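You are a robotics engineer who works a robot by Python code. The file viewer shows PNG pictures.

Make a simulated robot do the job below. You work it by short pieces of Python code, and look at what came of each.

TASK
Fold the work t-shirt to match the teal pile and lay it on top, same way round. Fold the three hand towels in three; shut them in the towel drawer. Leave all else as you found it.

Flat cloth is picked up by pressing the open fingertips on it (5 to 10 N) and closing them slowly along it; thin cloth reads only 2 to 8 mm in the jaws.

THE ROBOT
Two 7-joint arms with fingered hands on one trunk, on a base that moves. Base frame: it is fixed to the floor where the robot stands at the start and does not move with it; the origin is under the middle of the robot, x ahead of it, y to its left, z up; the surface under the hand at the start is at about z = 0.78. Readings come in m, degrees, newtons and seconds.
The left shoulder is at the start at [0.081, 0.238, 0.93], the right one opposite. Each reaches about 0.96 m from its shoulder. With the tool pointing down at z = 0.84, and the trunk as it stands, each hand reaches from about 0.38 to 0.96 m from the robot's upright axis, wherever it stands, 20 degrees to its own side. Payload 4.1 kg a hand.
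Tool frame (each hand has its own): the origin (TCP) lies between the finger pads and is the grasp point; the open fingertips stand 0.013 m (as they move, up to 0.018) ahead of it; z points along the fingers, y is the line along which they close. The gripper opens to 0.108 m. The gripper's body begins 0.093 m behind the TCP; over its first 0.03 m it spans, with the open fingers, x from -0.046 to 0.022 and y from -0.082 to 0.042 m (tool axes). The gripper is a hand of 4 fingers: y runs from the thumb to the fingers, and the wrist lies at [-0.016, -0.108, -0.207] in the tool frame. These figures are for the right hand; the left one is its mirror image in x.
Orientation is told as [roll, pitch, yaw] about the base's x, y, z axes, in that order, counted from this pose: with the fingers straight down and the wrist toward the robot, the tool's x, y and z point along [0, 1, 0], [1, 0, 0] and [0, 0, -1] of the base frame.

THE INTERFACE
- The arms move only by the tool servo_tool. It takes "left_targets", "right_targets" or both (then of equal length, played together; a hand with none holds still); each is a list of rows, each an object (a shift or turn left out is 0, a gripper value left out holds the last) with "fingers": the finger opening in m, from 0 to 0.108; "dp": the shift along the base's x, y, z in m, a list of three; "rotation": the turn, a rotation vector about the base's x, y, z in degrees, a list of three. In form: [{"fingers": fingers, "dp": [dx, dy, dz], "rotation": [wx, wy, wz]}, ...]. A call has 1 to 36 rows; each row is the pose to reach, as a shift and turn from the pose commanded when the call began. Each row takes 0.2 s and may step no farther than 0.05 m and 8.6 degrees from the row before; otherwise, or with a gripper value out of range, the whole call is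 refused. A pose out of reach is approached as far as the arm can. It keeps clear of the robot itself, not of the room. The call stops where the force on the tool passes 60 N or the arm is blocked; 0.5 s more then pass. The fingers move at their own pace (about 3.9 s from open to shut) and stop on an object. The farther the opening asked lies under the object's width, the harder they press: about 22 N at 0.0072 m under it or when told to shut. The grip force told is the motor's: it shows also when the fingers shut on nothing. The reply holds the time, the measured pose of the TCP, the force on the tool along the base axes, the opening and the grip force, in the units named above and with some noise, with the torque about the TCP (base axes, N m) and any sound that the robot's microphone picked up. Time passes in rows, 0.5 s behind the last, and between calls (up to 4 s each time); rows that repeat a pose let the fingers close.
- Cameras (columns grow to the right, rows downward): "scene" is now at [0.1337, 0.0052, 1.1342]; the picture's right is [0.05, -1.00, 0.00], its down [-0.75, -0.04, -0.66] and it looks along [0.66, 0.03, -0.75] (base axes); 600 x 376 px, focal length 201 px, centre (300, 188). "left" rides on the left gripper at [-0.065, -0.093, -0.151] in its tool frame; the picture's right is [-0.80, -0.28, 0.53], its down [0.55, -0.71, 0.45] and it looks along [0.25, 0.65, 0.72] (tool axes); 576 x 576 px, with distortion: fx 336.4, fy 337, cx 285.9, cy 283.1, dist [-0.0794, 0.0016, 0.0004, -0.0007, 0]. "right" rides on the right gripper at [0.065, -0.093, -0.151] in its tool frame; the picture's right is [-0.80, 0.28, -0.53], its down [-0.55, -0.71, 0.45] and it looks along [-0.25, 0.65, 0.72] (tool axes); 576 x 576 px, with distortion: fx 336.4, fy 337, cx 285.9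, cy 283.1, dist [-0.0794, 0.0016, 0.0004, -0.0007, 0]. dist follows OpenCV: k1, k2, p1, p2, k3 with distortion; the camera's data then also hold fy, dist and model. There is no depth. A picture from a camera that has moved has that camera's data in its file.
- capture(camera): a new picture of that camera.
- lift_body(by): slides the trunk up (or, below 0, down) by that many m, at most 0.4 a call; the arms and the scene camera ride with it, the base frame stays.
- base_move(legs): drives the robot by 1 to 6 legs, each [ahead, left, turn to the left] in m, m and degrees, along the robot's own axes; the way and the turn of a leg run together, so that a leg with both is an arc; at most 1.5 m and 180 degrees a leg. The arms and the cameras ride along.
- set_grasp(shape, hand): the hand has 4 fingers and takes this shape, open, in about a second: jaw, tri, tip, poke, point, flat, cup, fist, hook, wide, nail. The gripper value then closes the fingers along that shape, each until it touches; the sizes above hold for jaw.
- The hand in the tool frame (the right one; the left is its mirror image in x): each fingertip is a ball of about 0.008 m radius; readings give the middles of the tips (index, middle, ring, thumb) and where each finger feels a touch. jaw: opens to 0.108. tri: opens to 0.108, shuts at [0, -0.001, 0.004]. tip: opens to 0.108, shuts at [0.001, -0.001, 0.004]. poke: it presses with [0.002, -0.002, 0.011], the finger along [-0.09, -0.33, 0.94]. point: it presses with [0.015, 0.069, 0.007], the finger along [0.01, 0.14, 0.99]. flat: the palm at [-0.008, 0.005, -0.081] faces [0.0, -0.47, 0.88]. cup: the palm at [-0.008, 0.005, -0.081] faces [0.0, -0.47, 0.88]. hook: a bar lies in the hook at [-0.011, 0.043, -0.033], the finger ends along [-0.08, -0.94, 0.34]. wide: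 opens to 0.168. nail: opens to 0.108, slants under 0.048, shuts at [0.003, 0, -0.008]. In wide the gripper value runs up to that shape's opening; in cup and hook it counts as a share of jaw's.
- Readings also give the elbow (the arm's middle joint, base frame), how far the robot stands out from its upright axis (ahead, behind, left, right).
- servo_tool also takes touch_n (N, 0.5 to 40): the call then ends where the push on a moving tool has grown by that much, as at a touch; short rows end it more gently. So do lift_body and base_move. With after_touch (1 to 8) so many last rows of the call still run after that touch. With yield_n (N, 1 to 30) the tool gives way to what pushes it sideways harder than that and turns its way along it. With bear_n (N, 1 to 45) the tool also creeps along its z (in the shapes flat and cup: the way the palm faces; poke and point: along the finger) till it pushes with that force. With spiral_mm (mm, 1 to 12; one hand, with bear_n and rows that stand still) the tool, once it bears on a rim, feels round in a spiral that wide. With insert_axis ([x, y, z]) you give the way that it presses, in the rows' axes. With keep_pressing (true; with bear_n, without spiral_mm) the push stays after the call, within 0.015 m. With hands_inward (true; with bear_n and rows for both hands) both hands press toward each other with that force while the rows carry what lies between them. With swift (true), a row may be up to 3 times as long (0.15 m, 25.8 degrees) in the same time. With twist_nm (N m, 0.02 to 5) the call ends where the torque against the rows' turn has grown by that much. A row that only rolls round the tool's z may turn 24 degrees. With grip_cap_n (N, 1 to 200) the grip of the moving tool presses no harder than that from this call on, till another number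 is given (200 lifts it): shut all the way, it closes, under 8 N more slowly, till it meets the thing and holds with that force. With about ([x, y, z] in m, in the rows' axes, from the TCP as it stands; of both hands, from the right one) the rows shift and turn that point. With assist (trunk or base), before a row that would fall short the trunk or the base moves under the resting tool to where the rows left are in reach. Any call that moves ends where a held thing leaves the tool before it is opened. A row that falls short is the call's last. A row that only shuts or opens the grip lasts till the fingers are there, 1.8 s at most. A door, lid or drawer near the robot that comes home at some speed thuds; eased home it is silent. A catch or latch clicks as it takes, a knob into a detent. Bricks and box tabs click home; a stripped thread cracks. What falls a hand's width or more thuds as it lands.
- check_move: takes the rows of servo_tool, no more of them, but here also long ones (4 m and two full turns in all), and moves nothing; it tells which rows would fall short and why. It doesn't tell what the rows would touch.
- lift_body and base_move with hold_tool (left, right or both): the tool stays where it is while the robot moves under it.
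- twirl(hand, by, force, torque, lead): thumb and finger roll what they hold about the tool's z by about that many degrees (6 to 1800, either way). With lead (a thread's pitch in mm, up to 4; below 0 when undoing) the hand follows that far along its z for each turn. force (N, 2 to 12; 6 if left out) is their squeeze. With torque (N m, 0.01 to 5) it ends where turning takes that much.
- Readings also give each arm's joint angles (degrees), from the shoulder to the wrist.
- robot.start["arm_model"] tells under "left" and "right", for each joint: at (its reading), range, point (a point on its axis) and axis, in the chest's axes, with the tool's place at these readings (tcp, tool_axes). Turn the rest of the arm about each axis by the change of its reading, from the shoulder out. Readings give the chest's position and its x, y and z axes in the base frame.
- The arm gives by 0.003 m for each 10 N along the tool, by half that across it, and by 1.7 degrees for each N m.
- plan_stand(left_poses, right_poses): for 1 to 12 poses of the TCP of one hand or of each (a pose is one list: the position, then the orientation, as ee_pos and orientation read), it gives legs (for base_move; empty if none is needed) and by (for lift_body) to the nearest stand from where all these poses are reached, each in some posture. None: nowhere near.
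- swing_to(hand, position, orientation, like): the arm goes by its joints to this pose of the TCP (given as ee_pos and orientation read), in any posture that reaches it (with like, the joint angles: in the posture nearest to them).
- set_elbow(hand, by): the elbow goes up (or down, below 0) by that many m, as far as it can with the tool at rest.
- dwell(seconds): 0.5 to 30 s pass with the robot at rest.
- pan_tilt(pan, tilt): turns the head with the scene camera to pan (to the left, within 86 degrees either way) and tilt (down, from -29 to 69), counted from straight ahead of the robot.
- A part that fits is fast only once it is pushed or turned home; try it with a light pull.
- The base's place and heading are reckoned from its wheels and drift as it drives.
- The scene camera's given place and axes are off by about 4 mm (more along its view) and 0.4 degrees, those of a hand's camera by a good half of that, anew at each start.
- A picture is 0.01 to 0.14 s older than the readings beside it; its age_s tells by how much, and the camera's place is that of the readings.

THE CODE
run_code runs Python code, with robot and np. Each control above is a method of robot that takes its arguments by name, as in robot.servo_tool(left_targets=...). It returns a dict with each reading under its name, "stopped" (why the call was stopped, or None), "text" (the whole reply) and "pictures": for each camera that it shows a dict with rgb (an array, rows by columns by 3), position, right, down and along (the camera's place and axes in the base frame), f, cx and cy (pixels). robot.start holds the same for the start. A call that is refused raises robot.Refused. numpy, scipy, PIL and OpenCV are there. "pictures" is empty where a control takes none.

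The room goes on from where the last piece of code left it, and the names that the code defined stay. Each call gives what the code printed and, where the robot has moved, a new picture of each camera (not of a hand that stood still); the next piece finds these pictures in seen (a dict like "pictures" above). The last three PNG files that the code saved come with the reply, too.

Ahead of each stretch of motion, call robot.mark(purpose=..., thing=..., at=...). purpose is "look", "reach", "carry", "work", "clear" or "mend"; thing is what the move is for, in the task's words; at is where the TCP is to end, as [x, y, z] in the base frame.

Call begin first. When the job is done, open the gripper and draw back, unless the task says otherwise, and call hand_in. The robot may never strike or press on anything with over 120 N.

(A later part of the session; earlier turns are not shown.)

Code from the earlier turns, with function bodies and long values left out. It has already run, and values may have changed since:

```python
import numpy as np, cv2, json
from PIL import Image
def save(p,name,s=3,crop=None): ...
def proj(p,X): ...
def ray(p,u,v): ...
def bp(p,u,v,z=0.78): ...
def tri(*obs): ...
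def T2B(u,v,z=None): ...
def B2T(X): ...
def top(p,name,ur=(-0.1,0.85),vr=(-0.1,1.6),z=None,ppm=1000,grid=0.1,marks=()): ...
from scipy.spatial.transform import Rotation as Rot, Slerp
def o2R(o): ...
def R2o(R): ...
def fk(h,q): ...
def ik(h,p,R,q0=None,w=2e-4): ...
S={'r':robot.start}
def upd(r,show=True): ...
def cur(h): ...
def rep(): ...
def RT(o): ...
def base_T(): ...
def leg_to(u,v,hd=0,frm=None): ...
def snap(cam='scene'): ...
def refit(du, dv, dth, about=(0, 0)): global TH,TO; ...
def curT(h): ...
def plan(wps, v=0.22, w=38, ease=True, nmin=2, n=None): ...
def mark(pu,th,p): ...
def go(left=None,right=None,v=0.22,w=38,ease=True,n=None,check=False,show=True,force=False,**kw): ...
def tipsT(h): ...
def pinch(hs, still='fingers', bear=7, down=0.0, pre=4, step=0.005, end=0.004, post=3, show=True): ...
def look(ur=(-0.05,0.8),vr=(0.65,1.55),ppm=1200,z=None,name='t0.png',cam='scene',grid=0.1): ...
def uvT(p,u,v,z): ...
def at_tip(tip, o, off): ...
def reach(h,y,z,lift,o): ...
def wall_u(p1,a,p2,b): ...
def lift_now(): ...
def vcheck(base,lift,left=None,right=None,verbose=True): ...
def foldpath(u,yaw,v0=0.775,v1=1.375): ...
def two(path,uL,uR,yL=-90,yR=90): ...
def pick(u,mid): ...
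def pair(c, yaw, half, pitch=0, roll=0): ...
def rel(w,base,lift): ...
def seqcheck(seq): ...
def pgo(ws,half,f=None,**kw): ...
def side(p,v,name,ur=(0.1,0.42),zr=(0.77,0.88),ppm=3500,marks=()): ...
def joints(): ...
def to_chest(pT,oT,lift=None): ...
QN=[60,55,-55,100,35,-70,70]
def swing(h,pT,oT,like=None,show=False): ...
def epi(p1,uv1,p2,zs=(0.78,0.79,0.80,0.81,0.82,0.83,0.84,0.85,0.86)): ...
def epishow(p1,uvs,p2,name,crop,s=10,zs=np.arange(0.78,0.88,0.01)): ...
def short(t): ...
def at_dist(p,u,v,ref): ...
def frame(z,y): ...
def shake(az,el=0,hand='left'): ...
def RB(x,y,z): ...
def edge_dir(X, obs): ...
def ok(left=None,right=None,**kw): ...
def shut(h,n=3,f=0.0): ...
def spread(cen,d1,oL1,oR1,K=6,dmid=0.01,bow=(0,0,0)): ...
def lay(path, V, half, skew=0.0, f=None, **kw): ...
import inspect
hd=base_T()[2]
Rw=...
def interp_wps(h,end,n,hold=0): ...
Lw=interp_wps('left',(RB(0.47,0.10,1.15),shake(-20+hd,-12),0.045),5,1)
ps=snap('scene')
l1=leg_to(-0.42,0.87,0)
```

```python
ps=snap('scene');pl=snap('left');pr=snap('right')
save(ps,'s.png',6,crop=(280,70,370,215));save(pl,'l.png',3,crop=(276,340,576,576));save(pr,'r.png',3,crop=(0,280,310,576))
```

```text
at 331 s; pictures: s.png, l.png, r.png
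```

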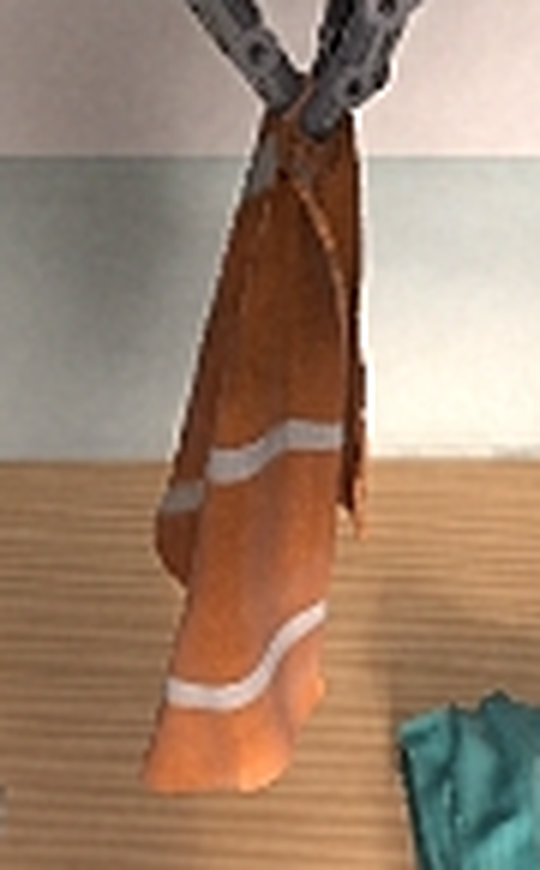

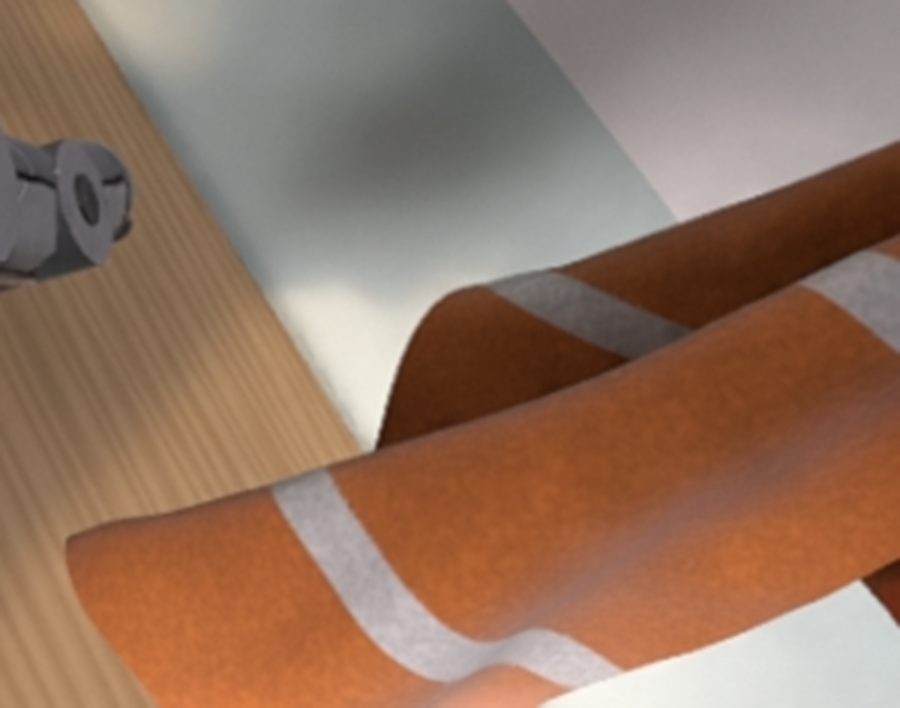

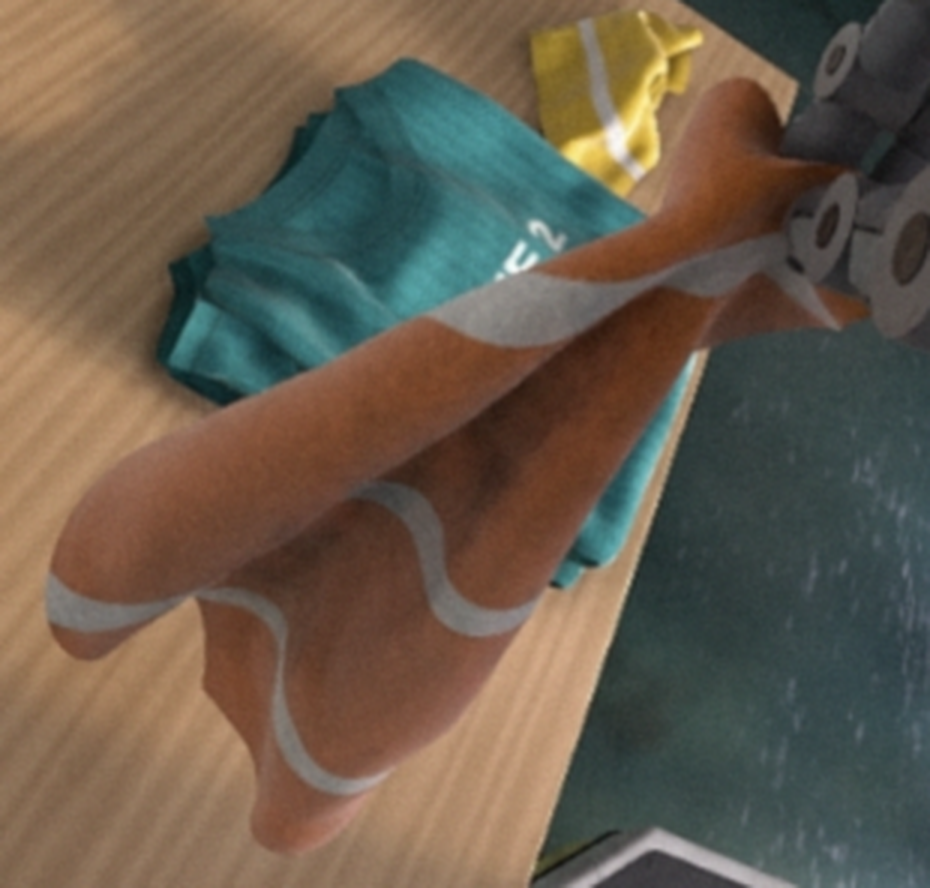

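```python
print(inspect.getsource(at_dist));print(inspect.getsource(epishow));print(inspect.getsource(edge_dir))
G=curT('right')[0]
for d in (0.22,0.235,0.25): print(d,at_dist(ps,340,160,G,d))
S2=lambda x,y:(280+x/6,70+y/6);L2=lambda x,y:(276+x/3,340+y/3);R2=lambda x,y:(x/3,280+y/3)
# body edge at middle stripe / last stripe
print('mid stripe right end',tri((ps,*S2(342,437)),(pr,*R2(535,607))))
print('last stripe right end',tri((ps,*S2(325,608)),(pr,*R2(390,775))))
print('left lobe stripe',tri((ps,*S2(165,505)),(pl,*L2(515,280))))
print('mid stripe near-left',tri((ps,*S2(207,470)),(pl,*L2(835,268))))
```

```text
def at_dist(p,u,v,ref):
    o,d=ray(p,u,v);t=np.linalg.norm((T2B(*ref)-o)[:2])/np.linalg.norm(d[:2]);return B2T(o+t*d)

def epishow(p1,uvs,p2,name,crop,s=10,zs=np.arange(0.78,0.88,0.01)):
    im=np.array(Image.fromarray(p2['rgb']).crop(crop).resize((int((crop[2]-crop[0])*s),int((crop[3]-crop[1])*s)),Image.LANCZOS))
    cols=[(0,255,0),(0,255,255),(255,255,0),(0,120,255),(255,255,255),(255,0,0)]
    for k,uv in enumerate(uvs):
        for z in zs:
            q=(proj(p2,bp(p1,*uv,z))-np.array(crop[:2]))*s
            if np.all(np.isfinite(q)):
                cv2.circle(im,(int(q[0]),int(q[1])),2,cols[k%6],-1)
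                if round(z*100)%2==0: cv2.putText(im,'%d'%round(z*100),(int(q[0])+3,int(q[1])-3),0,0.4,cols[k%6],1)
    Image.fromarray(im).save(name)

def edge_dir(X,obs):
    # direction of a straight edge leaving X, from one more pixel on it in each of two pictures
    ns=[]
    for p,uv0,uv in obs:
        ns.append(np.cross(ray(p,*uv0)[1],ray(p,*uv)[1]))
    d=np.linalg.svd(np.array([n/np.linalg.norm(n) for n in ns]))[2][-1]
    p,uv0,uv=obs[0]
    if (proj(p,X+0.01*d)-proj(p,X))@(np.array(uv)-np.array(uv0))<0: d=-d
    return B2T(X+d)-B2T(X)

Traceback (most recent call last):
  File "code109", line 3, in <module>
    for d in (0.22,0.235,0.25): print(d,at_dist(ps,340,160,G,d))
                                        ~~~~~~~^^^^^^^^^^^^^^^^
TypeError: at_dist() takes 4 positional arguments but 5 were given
at 331 s; pictures: none, as the robot has not moved
```

```python
def on_sphere(p,u,v,G,d):
    o,r=ray(p,u,v);g=T2B(*G);b=r@(o-g);c=(o-g)@(o-g)-d*d;D=b*b-c
    if D<0: return None
    return [B2T(o+(-b+s*np.sqrt(D))*r) for s in(-1,1)]
G=curT('right')[0]
print(at_dist(ps,340,160,G))
for d in (0.22,0.235,0.25): print(d,on_sphere(ps,340,160,G,d))
S2=lambda x,y:(280+x/6,70+y/6);L2=lambda x,y:(276+x/3,340+y/3);R2_=lambda x,y:(x/3,280+y/3)
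def triT(*obs):
    X,e=tri(*obs);return B2T(X).round(4),np.round(e,4)
print('mid stripe right end',triT((ps,*S2(342,437)),(pr,*R2_(535,607))))
print('last stripe right end',triT((ps,*S2(325,608)),(pr,*R2_(390,775))))
print('left lobe stripe',triT((ps,*S2(165,505)),(pl,*L2(515,280))))
print('mid stripe near-left',triT((ps,*S2(207,470)),(pl,*L2(835,268))))
print('bottom left',triT((ps,*S2(143,782)),(pl,*L2(68,540))))
print(B2T(ps['position']),B2T(pl['position']),B2T(pr['position']))
```

```text
[0.1944 0.7357 1.1699]
0.22 [array([-0.0086,  0.7911,  1.354 ]), array([0.1774, 0.7404, 1.1854])]
0.235 [array([-0.0263,  0.7959,  1.37  ]), array([0.195 , 0.7356, 1.1694])]
0.25 [array([-0.0424,  0.8003,  1.3847]), array([0.2112, 0.7312, 1.1547])]
mid stripe right end (array([0.1857, 0.7855, 1.2324]), array([0.0309, 0.0309]))
last stripe right end (array([0.1778, 0.7968, 1.1266]), array([0.0459, 0.0459]))
left lobe stripe (array([0.2781, 0.8386, 1.1244]), array([0.0029, 0.0029]))
mid stripe near-left (array([0.1941, 0.8224, 1.2189]), array([0.0025, 0.0025]))
bottom left (array([0.1781, 0.8513, 0.9789]), array([0.003, 0.003]))
[-0.2867  0.8669  1.6062] [-0.1069  0.9199  1.2454] [0.268  0.928  1.5182]
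at 331 s; pictures: none, as the robot has not moved
```

```python
P=RB(0.62,-0.05,1.39)
for oe in [(-50,0,75),(-60,-10,70),(-45,-15,60),(-70,0,60)]:
    Rw=[(P,(-10,-15,-45)),(P,(-25,-12,0)),(P,(oe[0]*0.8,oe[1],40)),(P,oe)]
    print(oe);go(right=Rw,w=36,check=True)
    q,e=ik('right',*to_chest(P,oe),QN);print(q.round(),round(e,4))
```

```text
(-50, 0, 75)
26 every row is in reach
[ 82.  55. -62. 132.  44. -71.   9.] 0.0
(-60, -10, 70)
25 every row is in reach
[ 72.  51. -61. 136.  19. -77.  16.] 0.0
(-45, -15, 60)
23 every row is in reach
[ 81.  54. -65. 134.  30. -76.  34.] 0.0
(-70, 0, 60)
25 every row is in reach
[ 83.  45. -74. 133.  16. -95.  17.] 0.0
at 335 s; pictures: scene
```

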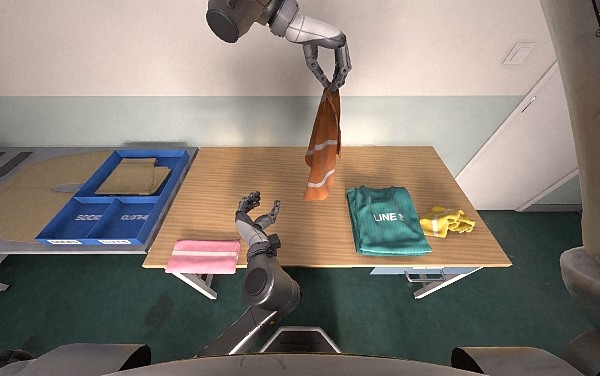

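```python
P=RB(0.64,-0.05,1.39);oe=(-58,-15,72)
mark('work','orange hand towel',P)
go(right=[(P,(-12,-18,-45)),(P,(-30,-18,0)),(P,(-48,-16,40)),(P,oe)],w=38);joints()
ps=snap('scene');pl=snap('left');pr=snap('right')
save(ps,'s.png',5,crop=(260,60,400,230))
```

```text
t=341.0 stop=None
  l T[0.0517 0.9598 1.1501] o[-77.7  -0.1  69.6] F[-1.0, -0.7, 0.0] op 0.0439 g 0.0
  r T[0.2244 0.8114 1.3902] o[-57.8 -15.   72. ] F[1.3, -1.6, -0.2] op 0.0000 g 22.4
  right joints allow a turn about the tool's z of: [80.0, -50.0]
left [-6.7, 10.3, -52.9, 125.5, -71.4, -75.5, 145.3] elbow [-0.3756  1.1494  1.02  ]
right [122.0, 59.8, -124.8, 129.5, -1.7, -48.0, 73.2] elbow [-0.0697  0.449   1.641 ]
at 341 s; pictures: scene, right, s.png
```

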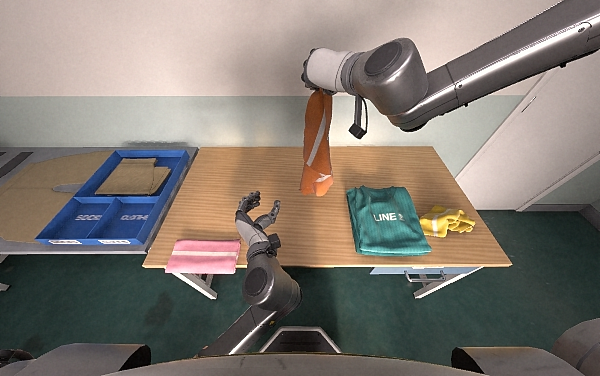

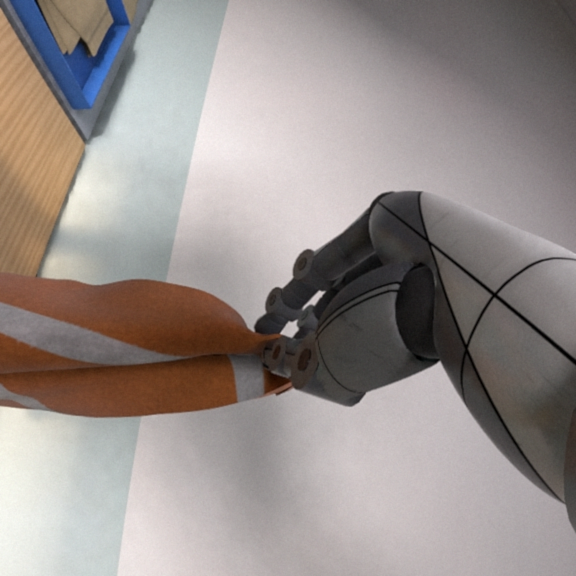

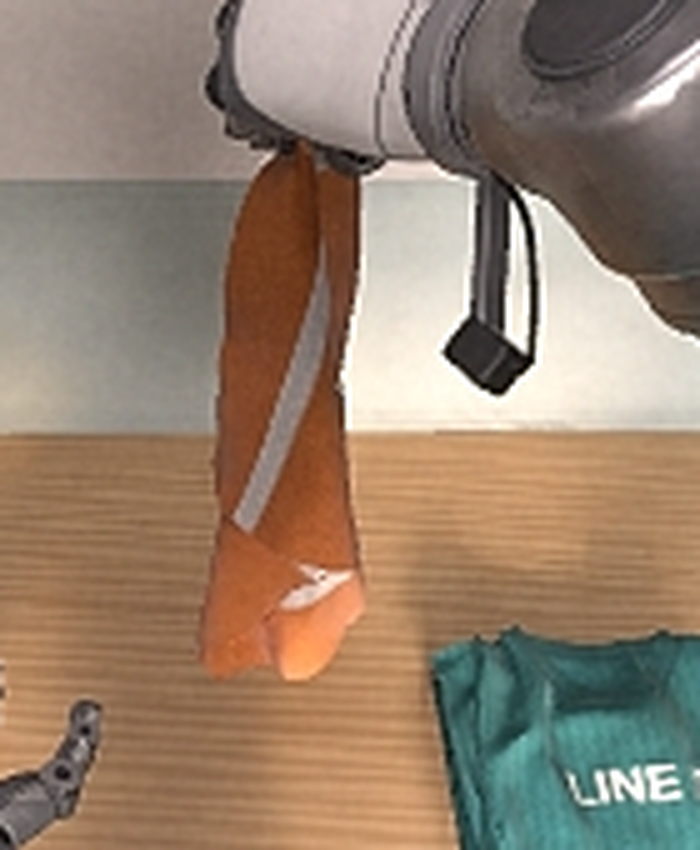

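```python
ps=snap('scene');pl=snap('left');pr=snap('right')
save(ps,'s.png',8,crop=(285,80,350,205));save(pl,'l.png',1.7);save(pr,'r.png',3,crop=(0,230,350,460))
```

```text
at 343 s; pictures: s.png, l.png, r.png
```

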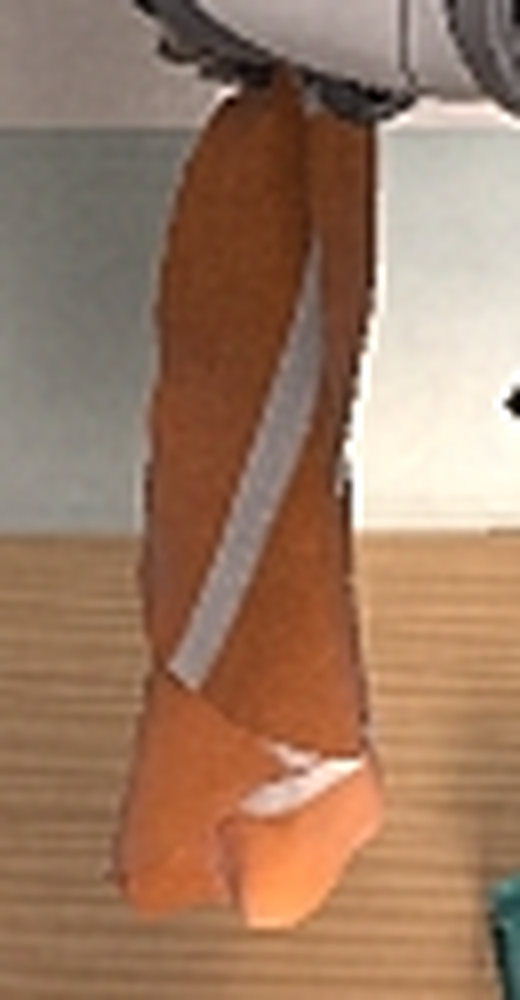

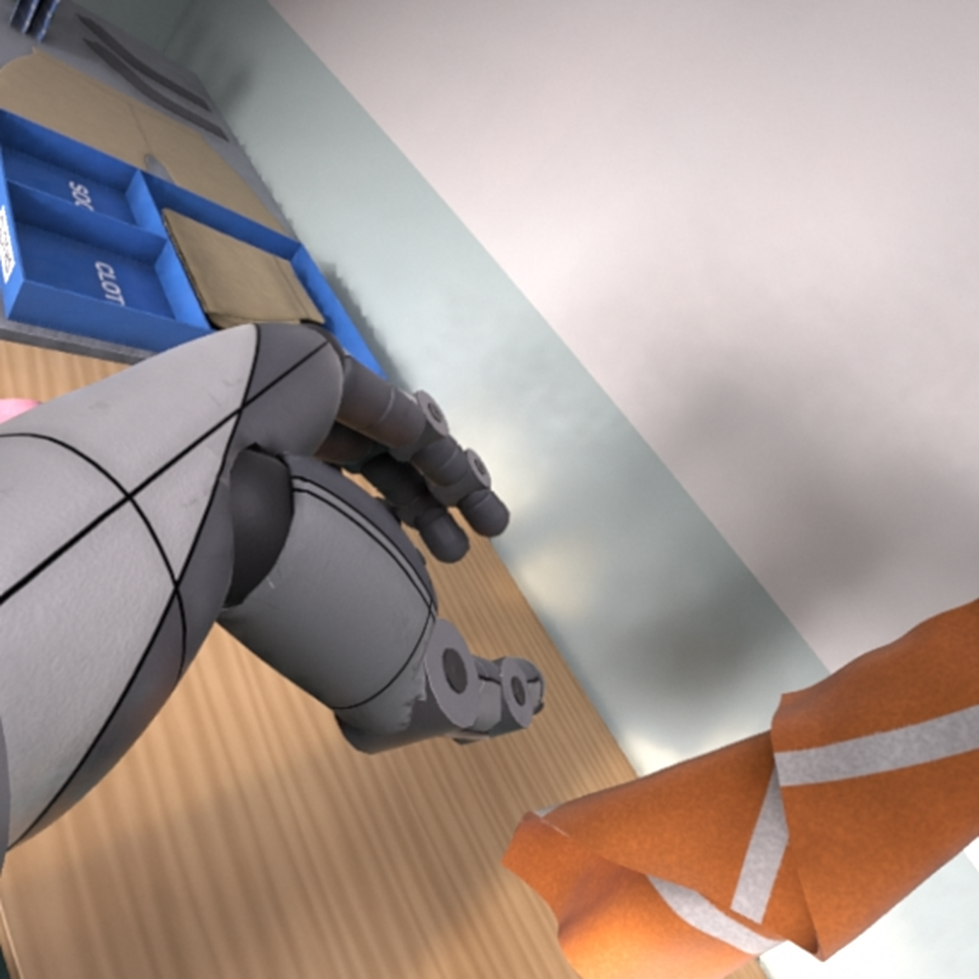

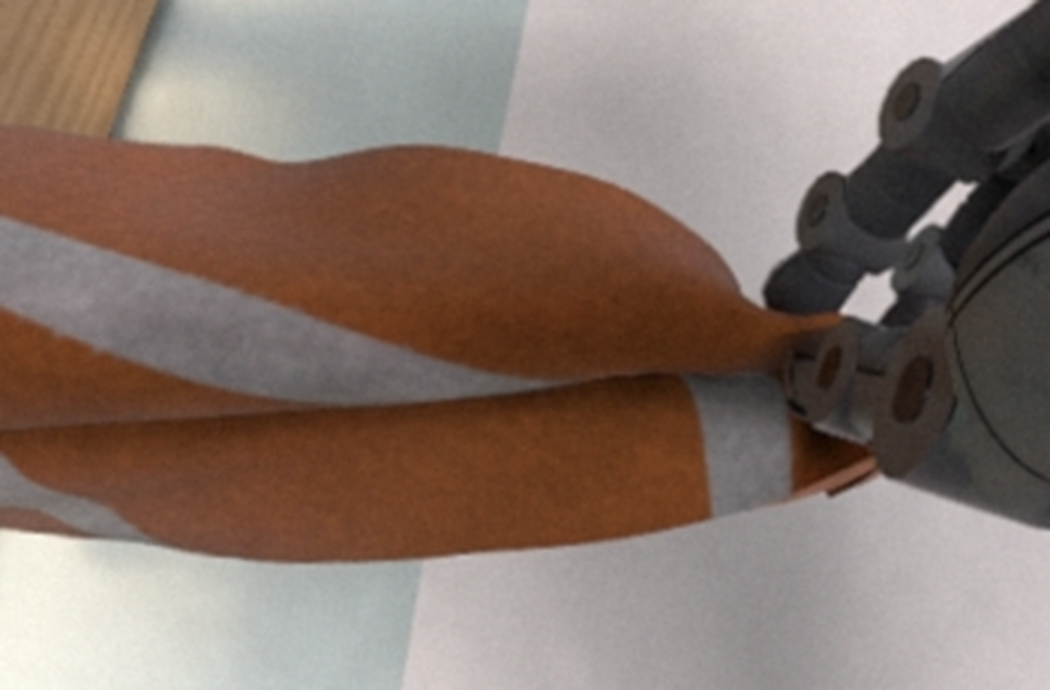

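```python
S2=lambda x,y:(285+x/8,80+y/8);L2=lambda x,y:(x/1.7,y/1.7)
print('stripe end',triT((ps,*S2(185,678)),(pl,*L2(778,768))))
print('lobe low',triT((ps,*S2(340,757)),(pl,*L2(822,958))))
save(pl,'l.png',5,crop=(400,330,576,520))
im=np.array(Image.fromarray(ps['rgb']).crop((290,120,335,190)).resize((45*14,70*14),Image.LANCZOS))
o_,d_=ray(pl,*L2(783,692))
for t in np.arange(0.30,0.46,0.02):
    X=o_+t*d_;q=(proj(ps,X)-np.array([290,120]))*14;cv2.circle(im,(int(q[0]),int(q[1])),3,(0,255,0),-1);cv2.putText(im,'%.2f'%t,(int(q[0])-50,int(q[1])),0,0.45,(0,0,255),1)
    print(round(t,2),B2T(X).round(3),round(np.linalg.norm(B2T(X)-curT('right')[0]),3))
Image.fromarray(im).save('s.png')
```

```text
stripe end (array([0.1982, 0.8379, 1.1471]), array([0.0026, 0.0026]))
lobe low (array([0.1716, 0.7708, 1.1247]), array([0.0013, 0.0013]))
0.3 [0.181 0.872 1.176] 0.226
0.32 [0.2   0.868 1.172] 0.227
0.34 [0.22  0.865 1.167] 0.23
0.36 [0.239 0.862 1.162] 0.234
0.38 [0.258 0.859 1.158] 0.24
0.4 [0.277 0.856 1.153] 0.247
0.42 [0.296 0.853 1.149] 0.256
0.44 [0.316 0.85  1.144] 0.265
0.46 [0.335 0.847 1.139] 0.276
at 343 s; pictures: l.png, s.png
```

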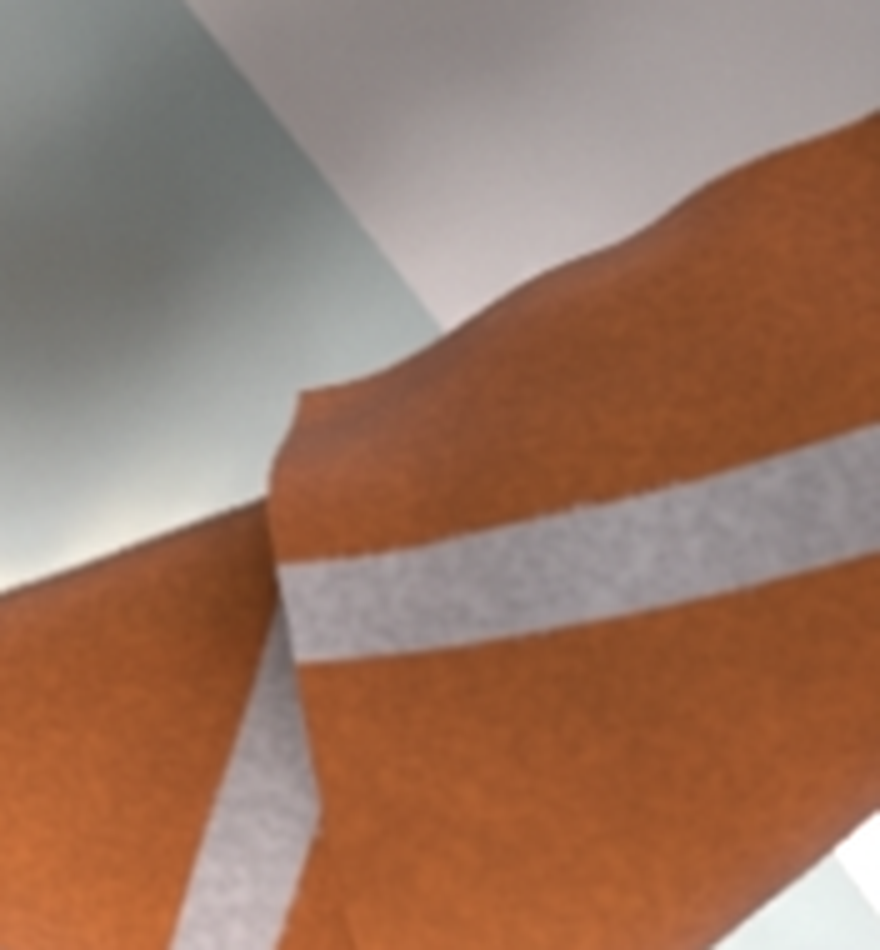

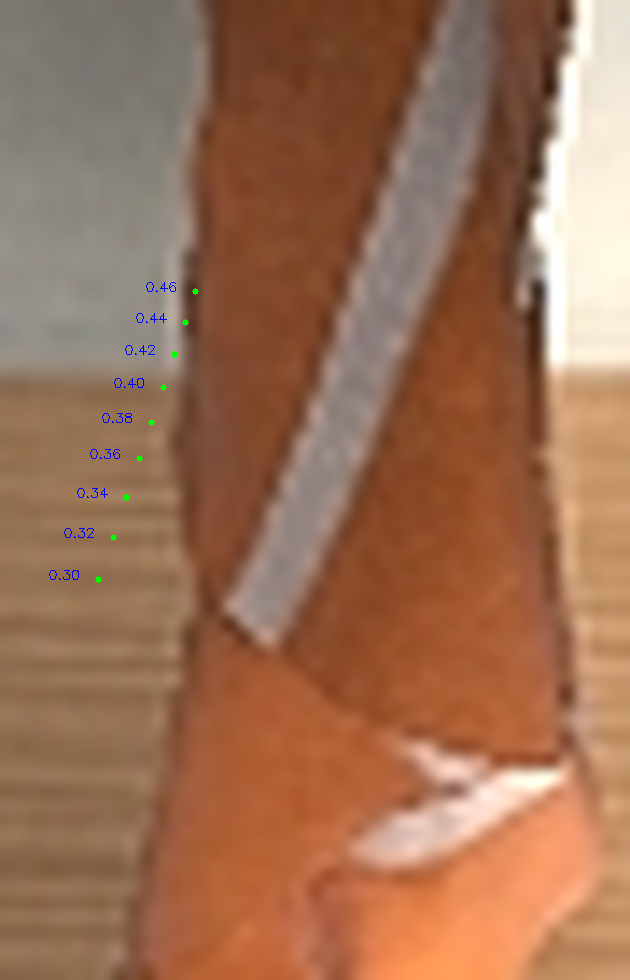

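```python
G0=curT('right')[0];C0=np.array([0.258,0.855,1.158])
for dps in (55,70,85):
  for Gx,Gy in ((0.60,-0.08),(0.64,-0.03)):
    G=np.array(RB(Gx,Gy,1.39));Rz=Rot.from_euler('z',dps,degrees=True).as_matrix();C=G+Rz@(C0-G0);t=-172+dps
    d=np.array([np.cos(np.radians(t)),np.sin(np.radians(t)),0])
    Rw=[(tuple((G+G0)/2),(-58,-15,72+dps/2)),(tuple(G),(-58,-15,72+dps)),(tuple(G),(-58,-15,72+dps))]
    Lw=[((0.10,1.0,1.15),shake((t-20)/2,-12)),(tuple(C-0.07*d+[0,0,0.02]),shake(t,-12)),(tuple(C+0.018*d+[0,0,0.018]),shake(t,-12))]
    print(dps,G.round(3),C.round(3),t);go(Lw,Rw,check=True)
    q,e=ik('right',*to_chest(G,(-58,-15,72+dps)),QN);print('  R',q.round(),round(e,4),end='')
    q,e=ik('left',*to_chest(*Lw[-1]),S['r']['left_joint angles']);print('  L',q.round(),round(e,4))
```

```text
55 [0.184 0.781 1.39 ] [0.167 0.833 1.158] -117
20 every row is in reach
  R [ 52.  57. -21. 119. 114. -52. -78.] 0.0  L [ 34.  33. -35. 107.  94. -40.  41.] 0.0
55 [0.224 0.83  1.39 ] [0.208 0.883 1.158] -117
20 every row is in reach
  R [ 59.  51. -30. 112. 110. -49. -79.] 0.0  L [ 34.  31. -25.  98. 101. -50.  32.] 0.0
70 [0.184 0.781 1.39 ] [0.154 0.827 1.158] -102
17 every row is in reach
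  R [ 75.  67. -71.  94. -12.  55.  38.] 0.0  L [ 28.  32. -42. 117.  51. -29.  77.] 0.0
70 [0.224 0.83  1.39 ] [0.194 0.877 1.158] -102
17 every row is in reach
  R [ 58.  36. -14.  98. 116. -76. -91.] 0.0  L [ 29.  36. -35. 112.  71. -31.  61.] 0.0
85 [0.184 0.781 1.39 ] [0.143 0.818 1.158] -87
18 every row is in reach
  R [ 77.  59. -71.  81. -12.  76.  34.] 0.0  L [ 18.  21. -41. 121.  16. -37.  97.] 0.0
85 [0.224 0.83  1.39 ] [0.183 0.868 1.158] -87
18 every row is in reach
  R [ 81.  50. -74.  70. -12.  77.  33.] 0.0  L [ 20.  26. -35. 118.  30. -34.  89.] 0.0
at 343 s; pictures: scene
```

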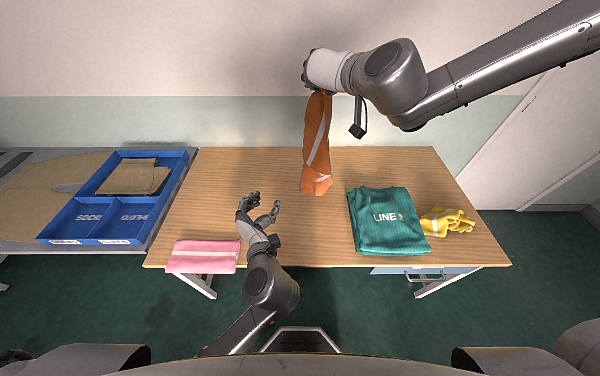

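```python
dps=70;G=np.array([0.205,0.805,1.39]);Rz=Rot.from_euler('z',dps,degrees=True).as_matrix();C=G+Rz@(C0-G0);t=-172+dps
d=np.array([np.cos(np.radians(t)),np.sin(np.radians(t)),0])
Rw=[(tuple((G+G0)/2),(-58,-15,72+dps/2)),(tuple(G),(-58,-15,72+dps))]
Lw=[((0.11,0.985,1.16),shake((t-20)/2,-12)),(tuple(C-0.075*d+[0,0,0.022]),shake(t,-12),0.035)]
mark('reach','orange hand towel',Lw[-1][0])
go(Lw,Rw,w=32);joints();print(C)
```

```text
t=347.6 stop=None
  l T[0.1912 0.9261 1.1788] o[-78.    0.1 -12. ] F[-1.7, 0.4, 0.2] op 0.0361 g 0.1
  r T[0.205  0.8051 1.39  ] o[-58.2 -15.2 142. ] F[0.0, -0.6, 1.3] op 0.0000 g 21.8
  left joints allow a turn about the tool's z of: [360.0, -60.0]
  right joints allow a turn about the tool's z of: [210.0, -360.0]
left [40.0, 56.3, -63.4, 102.1, -3.4, 12.4, 146.2] elbow [-0.119   1.3812  1.25  ]
right [72.0, 60.9, -63.9, 89.8, -19.0, 56.2, 43.7] elbow [-0.045   0.3737  1.413 ]
[0.1755 0.8515 1.1578]
at 348 s; pictures: scene, right, left
```

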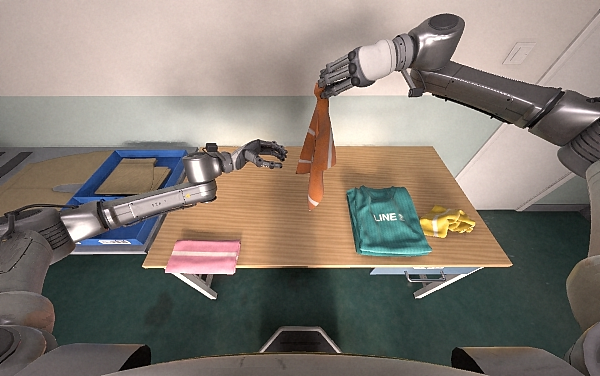

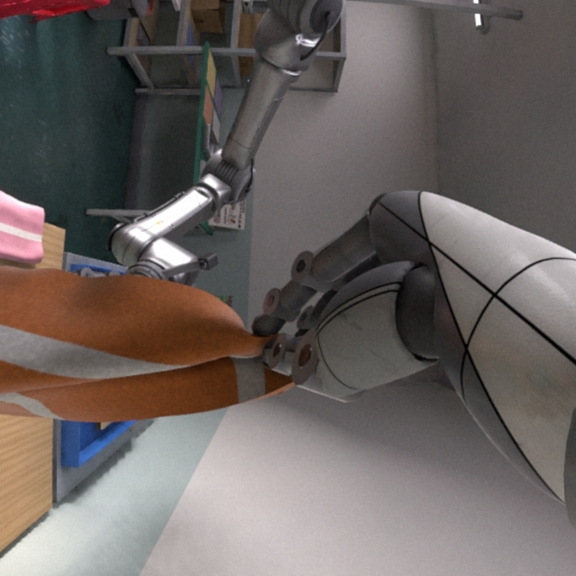

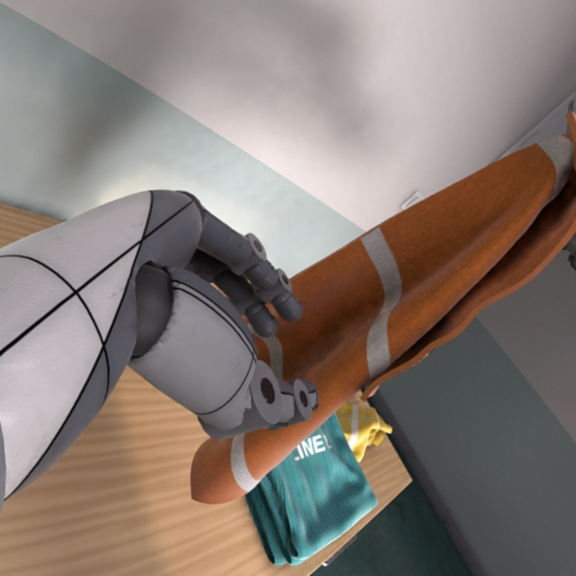

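```python
ps=snap('scene');pl=snap('left');pr=snap('right')
save(ps,'s.png',7,crop=(260,80,370,215));save(pl,'l.png',1.7)
```

```text
at 349 s; pictures: s.png, l.png
```

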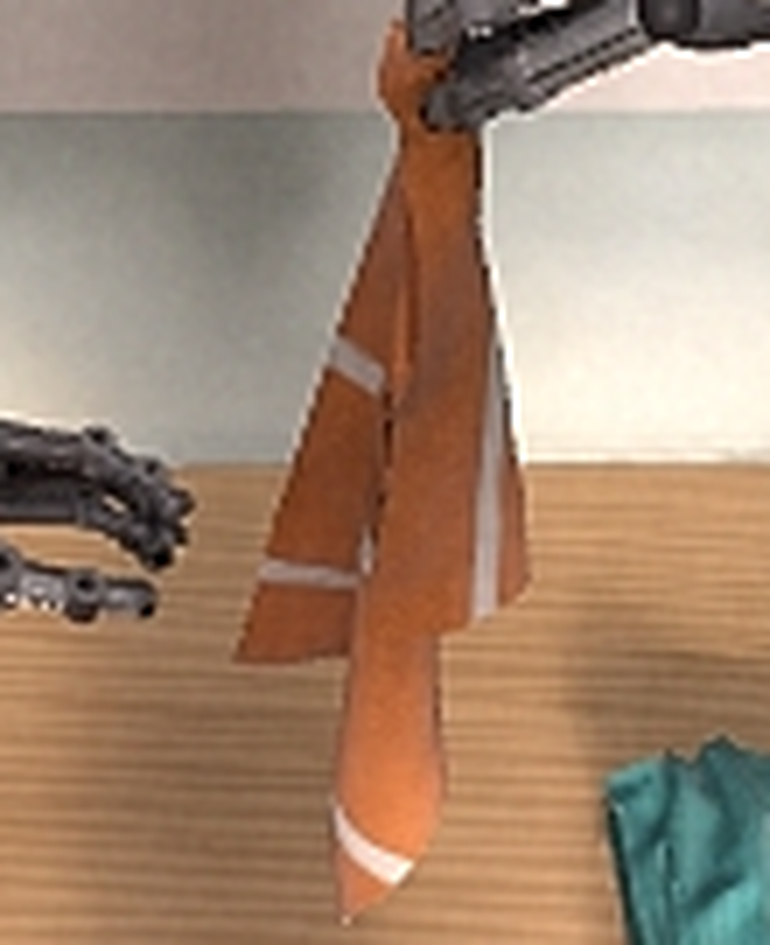

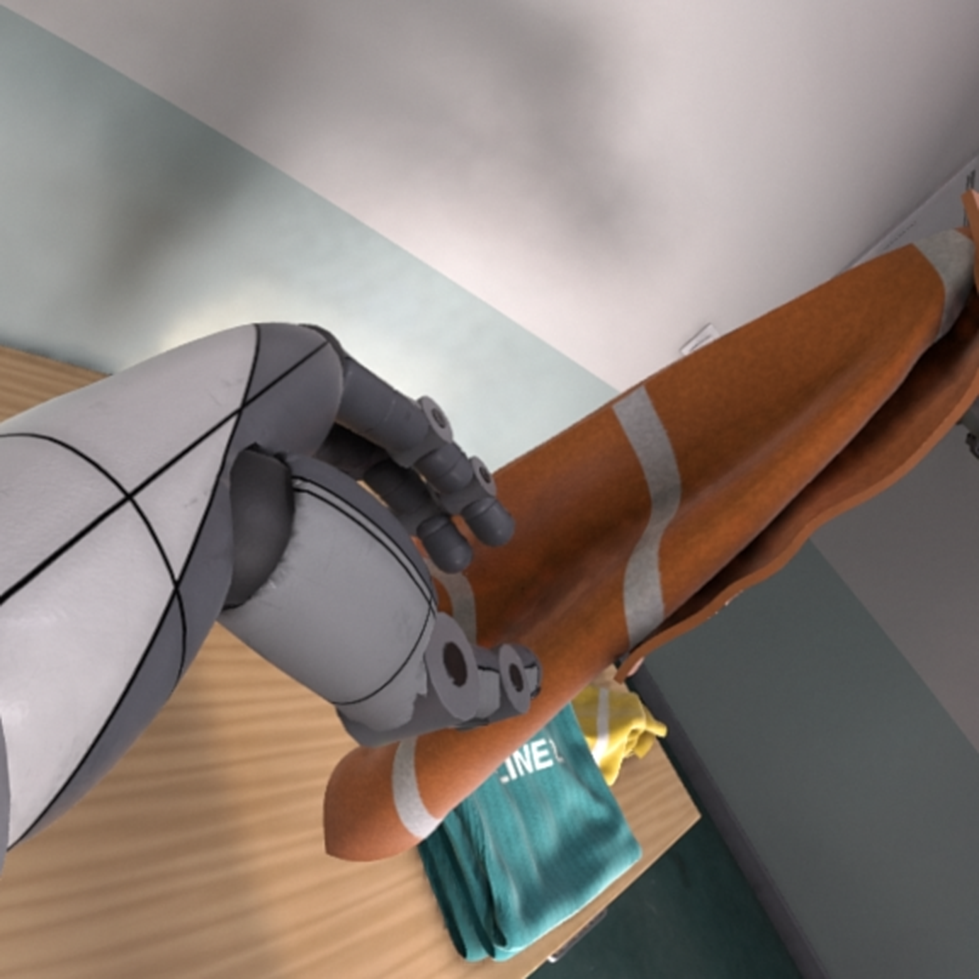

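```python
save(pl,'l.png',7,crop=(320,320,460,440));
im=np.array(Image.fromarray(ps['rgb']).crop((296,140,342,195)).resize((46*18,55*18),Image.BICUBIC));Image.fromarray(im).save('s.png')
```

```text
at 349 s; pictures: l.png, s.png
```

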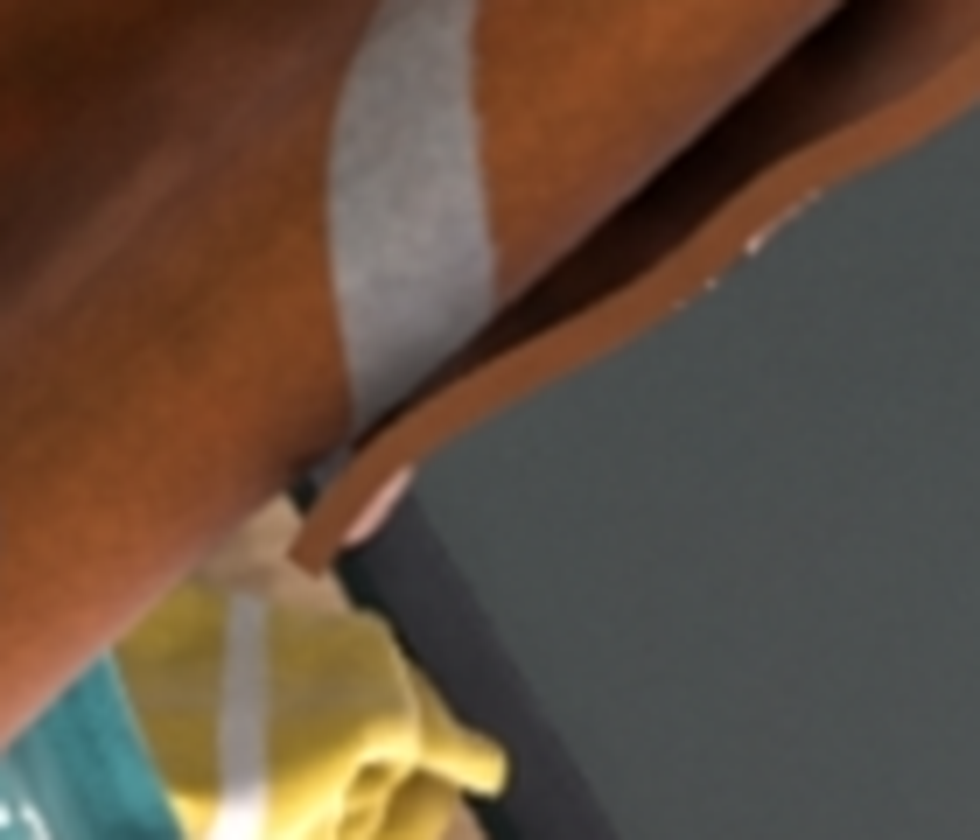

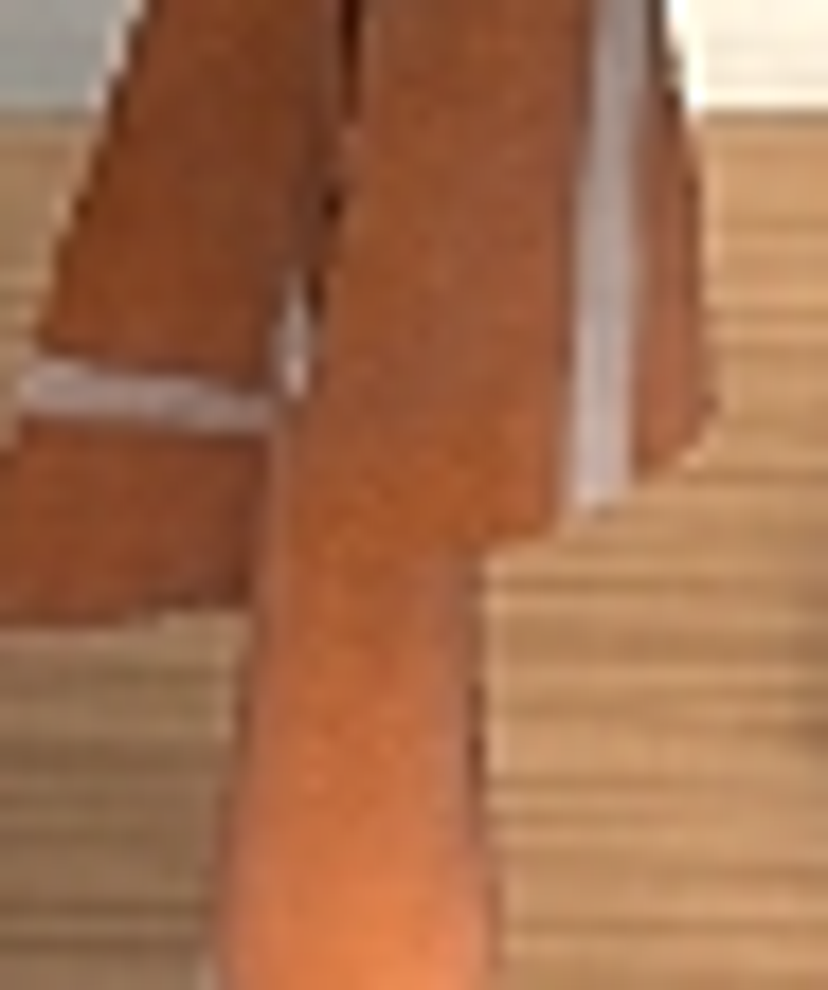

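```python
def ray_on_poly(p1,uv,p2,poly,tr=(0.1,0.5)):
    o_,d_=ray(p1,*uv);poly=np.array(poly,float);best=None
    for t_ in np.arange(*tr,0.0005):
        X=o_+t_*d_;q=proj(p2,X);a=poly[:-1];b=poly[1:];s_=np.clip(((q-a)*(b-a)).sum(1)/((b-a)**2).sum(1),0,1)
        e=np.linalg.norm(a+(b-a)*s_[:,None]-q,axis=1).min()
        if best is None or e<best[0]: best=(e,t_,B2T(X))
    return best
S7=lambda x,y:(260+x/7,80+y/7)
edge=[S7(*a) for a in[(405,150),(412,200),(415,280),(408,380),(396,420),(386,500),(376,560),(366,640),(360,680)]]
E=[]
for a in [(975,395),(930,440),(880,485),(820,525),(770,570),(700,615),(645,648),(618,680)]:
    e,t_,X=ray_on_poly(pl,L2(*a),ps,edge);E.append(X);print(a,round(e,2),round(t_,3),X.round(3),round(np.linalg.norm(X-curT('right')[0]),3))
print('stripe end',ray_on_poly(pl,(320+380/7,320+505/7),ps,[S7(484,560),S7(484,640)]))
print(triT((ps,*S7(484,615)),(pl,320+360/7,320+535/7)))
print('mid stripe far-left edge',triT((ps,*S7(333,345)),(pl,*L2(630,395))))
print('mid stripe lobe',triT((ps,296+292/18,140+340/18),(pl,*L2(645,600))))
print(B2T(pl['position']))
save(ps,'s.png',14,crop=(296,90,345,160))
```

```text
(975, 395) 0.01 0.273 [0.175 0.816 1.338] 0.061
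(930, 440) 0.07 0.269 [0.172 0.814 1.316] 0.081
(880, 485) 0.05 0.266 [0.169 0.815 1.292] 0.105
(820, 525) 0.05 0.262 [0.17  0.818 1.265] 0.131
(770, 570) 0.01 0.262 [0.166 0.819 1.239] 0.157
(700, 615) 0.0 0.267 [0.167 0.822 1.204] 0.191
(645, 648) 0.03 0.275 [0.168 0.823 1.174] 0.219
(618, 680) 0.02 0.281 [0.163 0.824 1.155] 0.239
stripe end (np.float64(0.012825274095813183), np.float64(0.3360000000000002), array([0.1706, 0.7695, 1.1434]))
(array([0.1735, 0.7714, 1.1459]), array([0.0078, 0.0078]))
mid stripe far-left edge (array([0.2612, 0.839 , 1.24  ]), array([0.0003, 0.0003]))
mid stripe lobe (array([0.1842, 0.8252, 1.1866]), array([0.0011, 0.0011]))
[0.1283 1.0763 1.2737]
at 349 s; pictures: s.png
```

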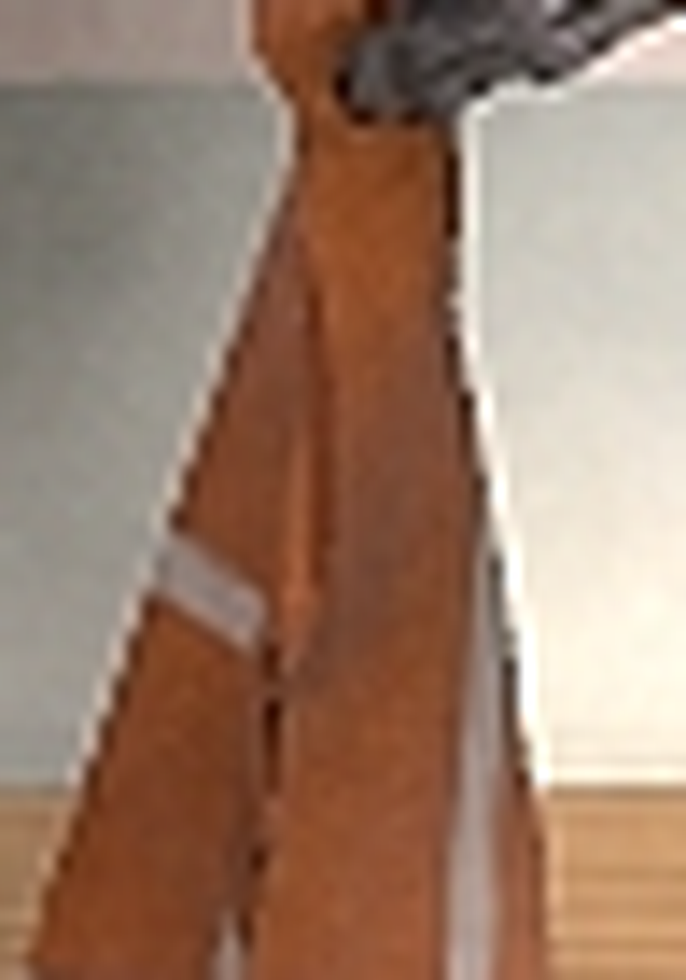

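```python
for a in [(905,385),(850,440),(790,498),(720,570)]:
    o_,d_=ray(pl,*L2(*a));print(a,B2T(o_+0.28*d_).round(3))
oL=shake(-74,-12);fo=(0,0.023,0.004)
tdir=np.array([np.cos(np.radians(-82)),np.sin(np.radians(-82)),0])
H=np.array([0.1815,0.8175,1.287])   # finger-centre line abreast of the hem
Lw=[(at_tip(H-0.035*tdir,oL,fo),oL,0.03),(at_tip(H-0.01*tdir,oL,fo),oL,0.03),(at_tip(H+0.024*tdir-[0,0,0.004],oL,fo),oL,0.03)]
print(np.round([w[0] for w in Lw],3))
mark('reach','orange hand towel',Lw[-1][0])
go(left=Lw,v=0.09,w=25);print(tipsT('left'))
pl=snap('left');save(pl,'l.png',3,crop=(180,180,480,480));ps=snap('scene');save(ps,'s.png',7,crop=(260,70,370,205))
```

```text
(905, 385) [0.196 0.81  1.325]
(850, 440) [0.193 0.805 1.296]
(790, 498) [0.189 0.803 1.262]
(720, 570) [0.18  0.807 1.219]
[[0.153 0.85  1.288]
 [0.157 0.825 1.288]
 [0.162 0.791 1.284]]
t=353.2 stop=None
  l T[0.1612 0.7915 1.2846] o[-77.8   0.   15.8] F[-1.5, 1.7, -0.7] op 0.0323 g 0.0
  r T[0.2048 0.8044 1.3897] o[-58.2 -15.3 141.9] F[-0.3, -1.4, 1.4] op 0.0000 g 22.1
  left joints allow a turn about the tool's z of: [360.0, -80.0]
[[0.1848 0.7923 1.2927]
 [0.1823 0.7962 1.2739]
 [0.1818 0.8031 1.2591]
 [0.1394 0.7827 1.283 ]]
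at 354 s; pictures: scene, left, l.png, s.png
```

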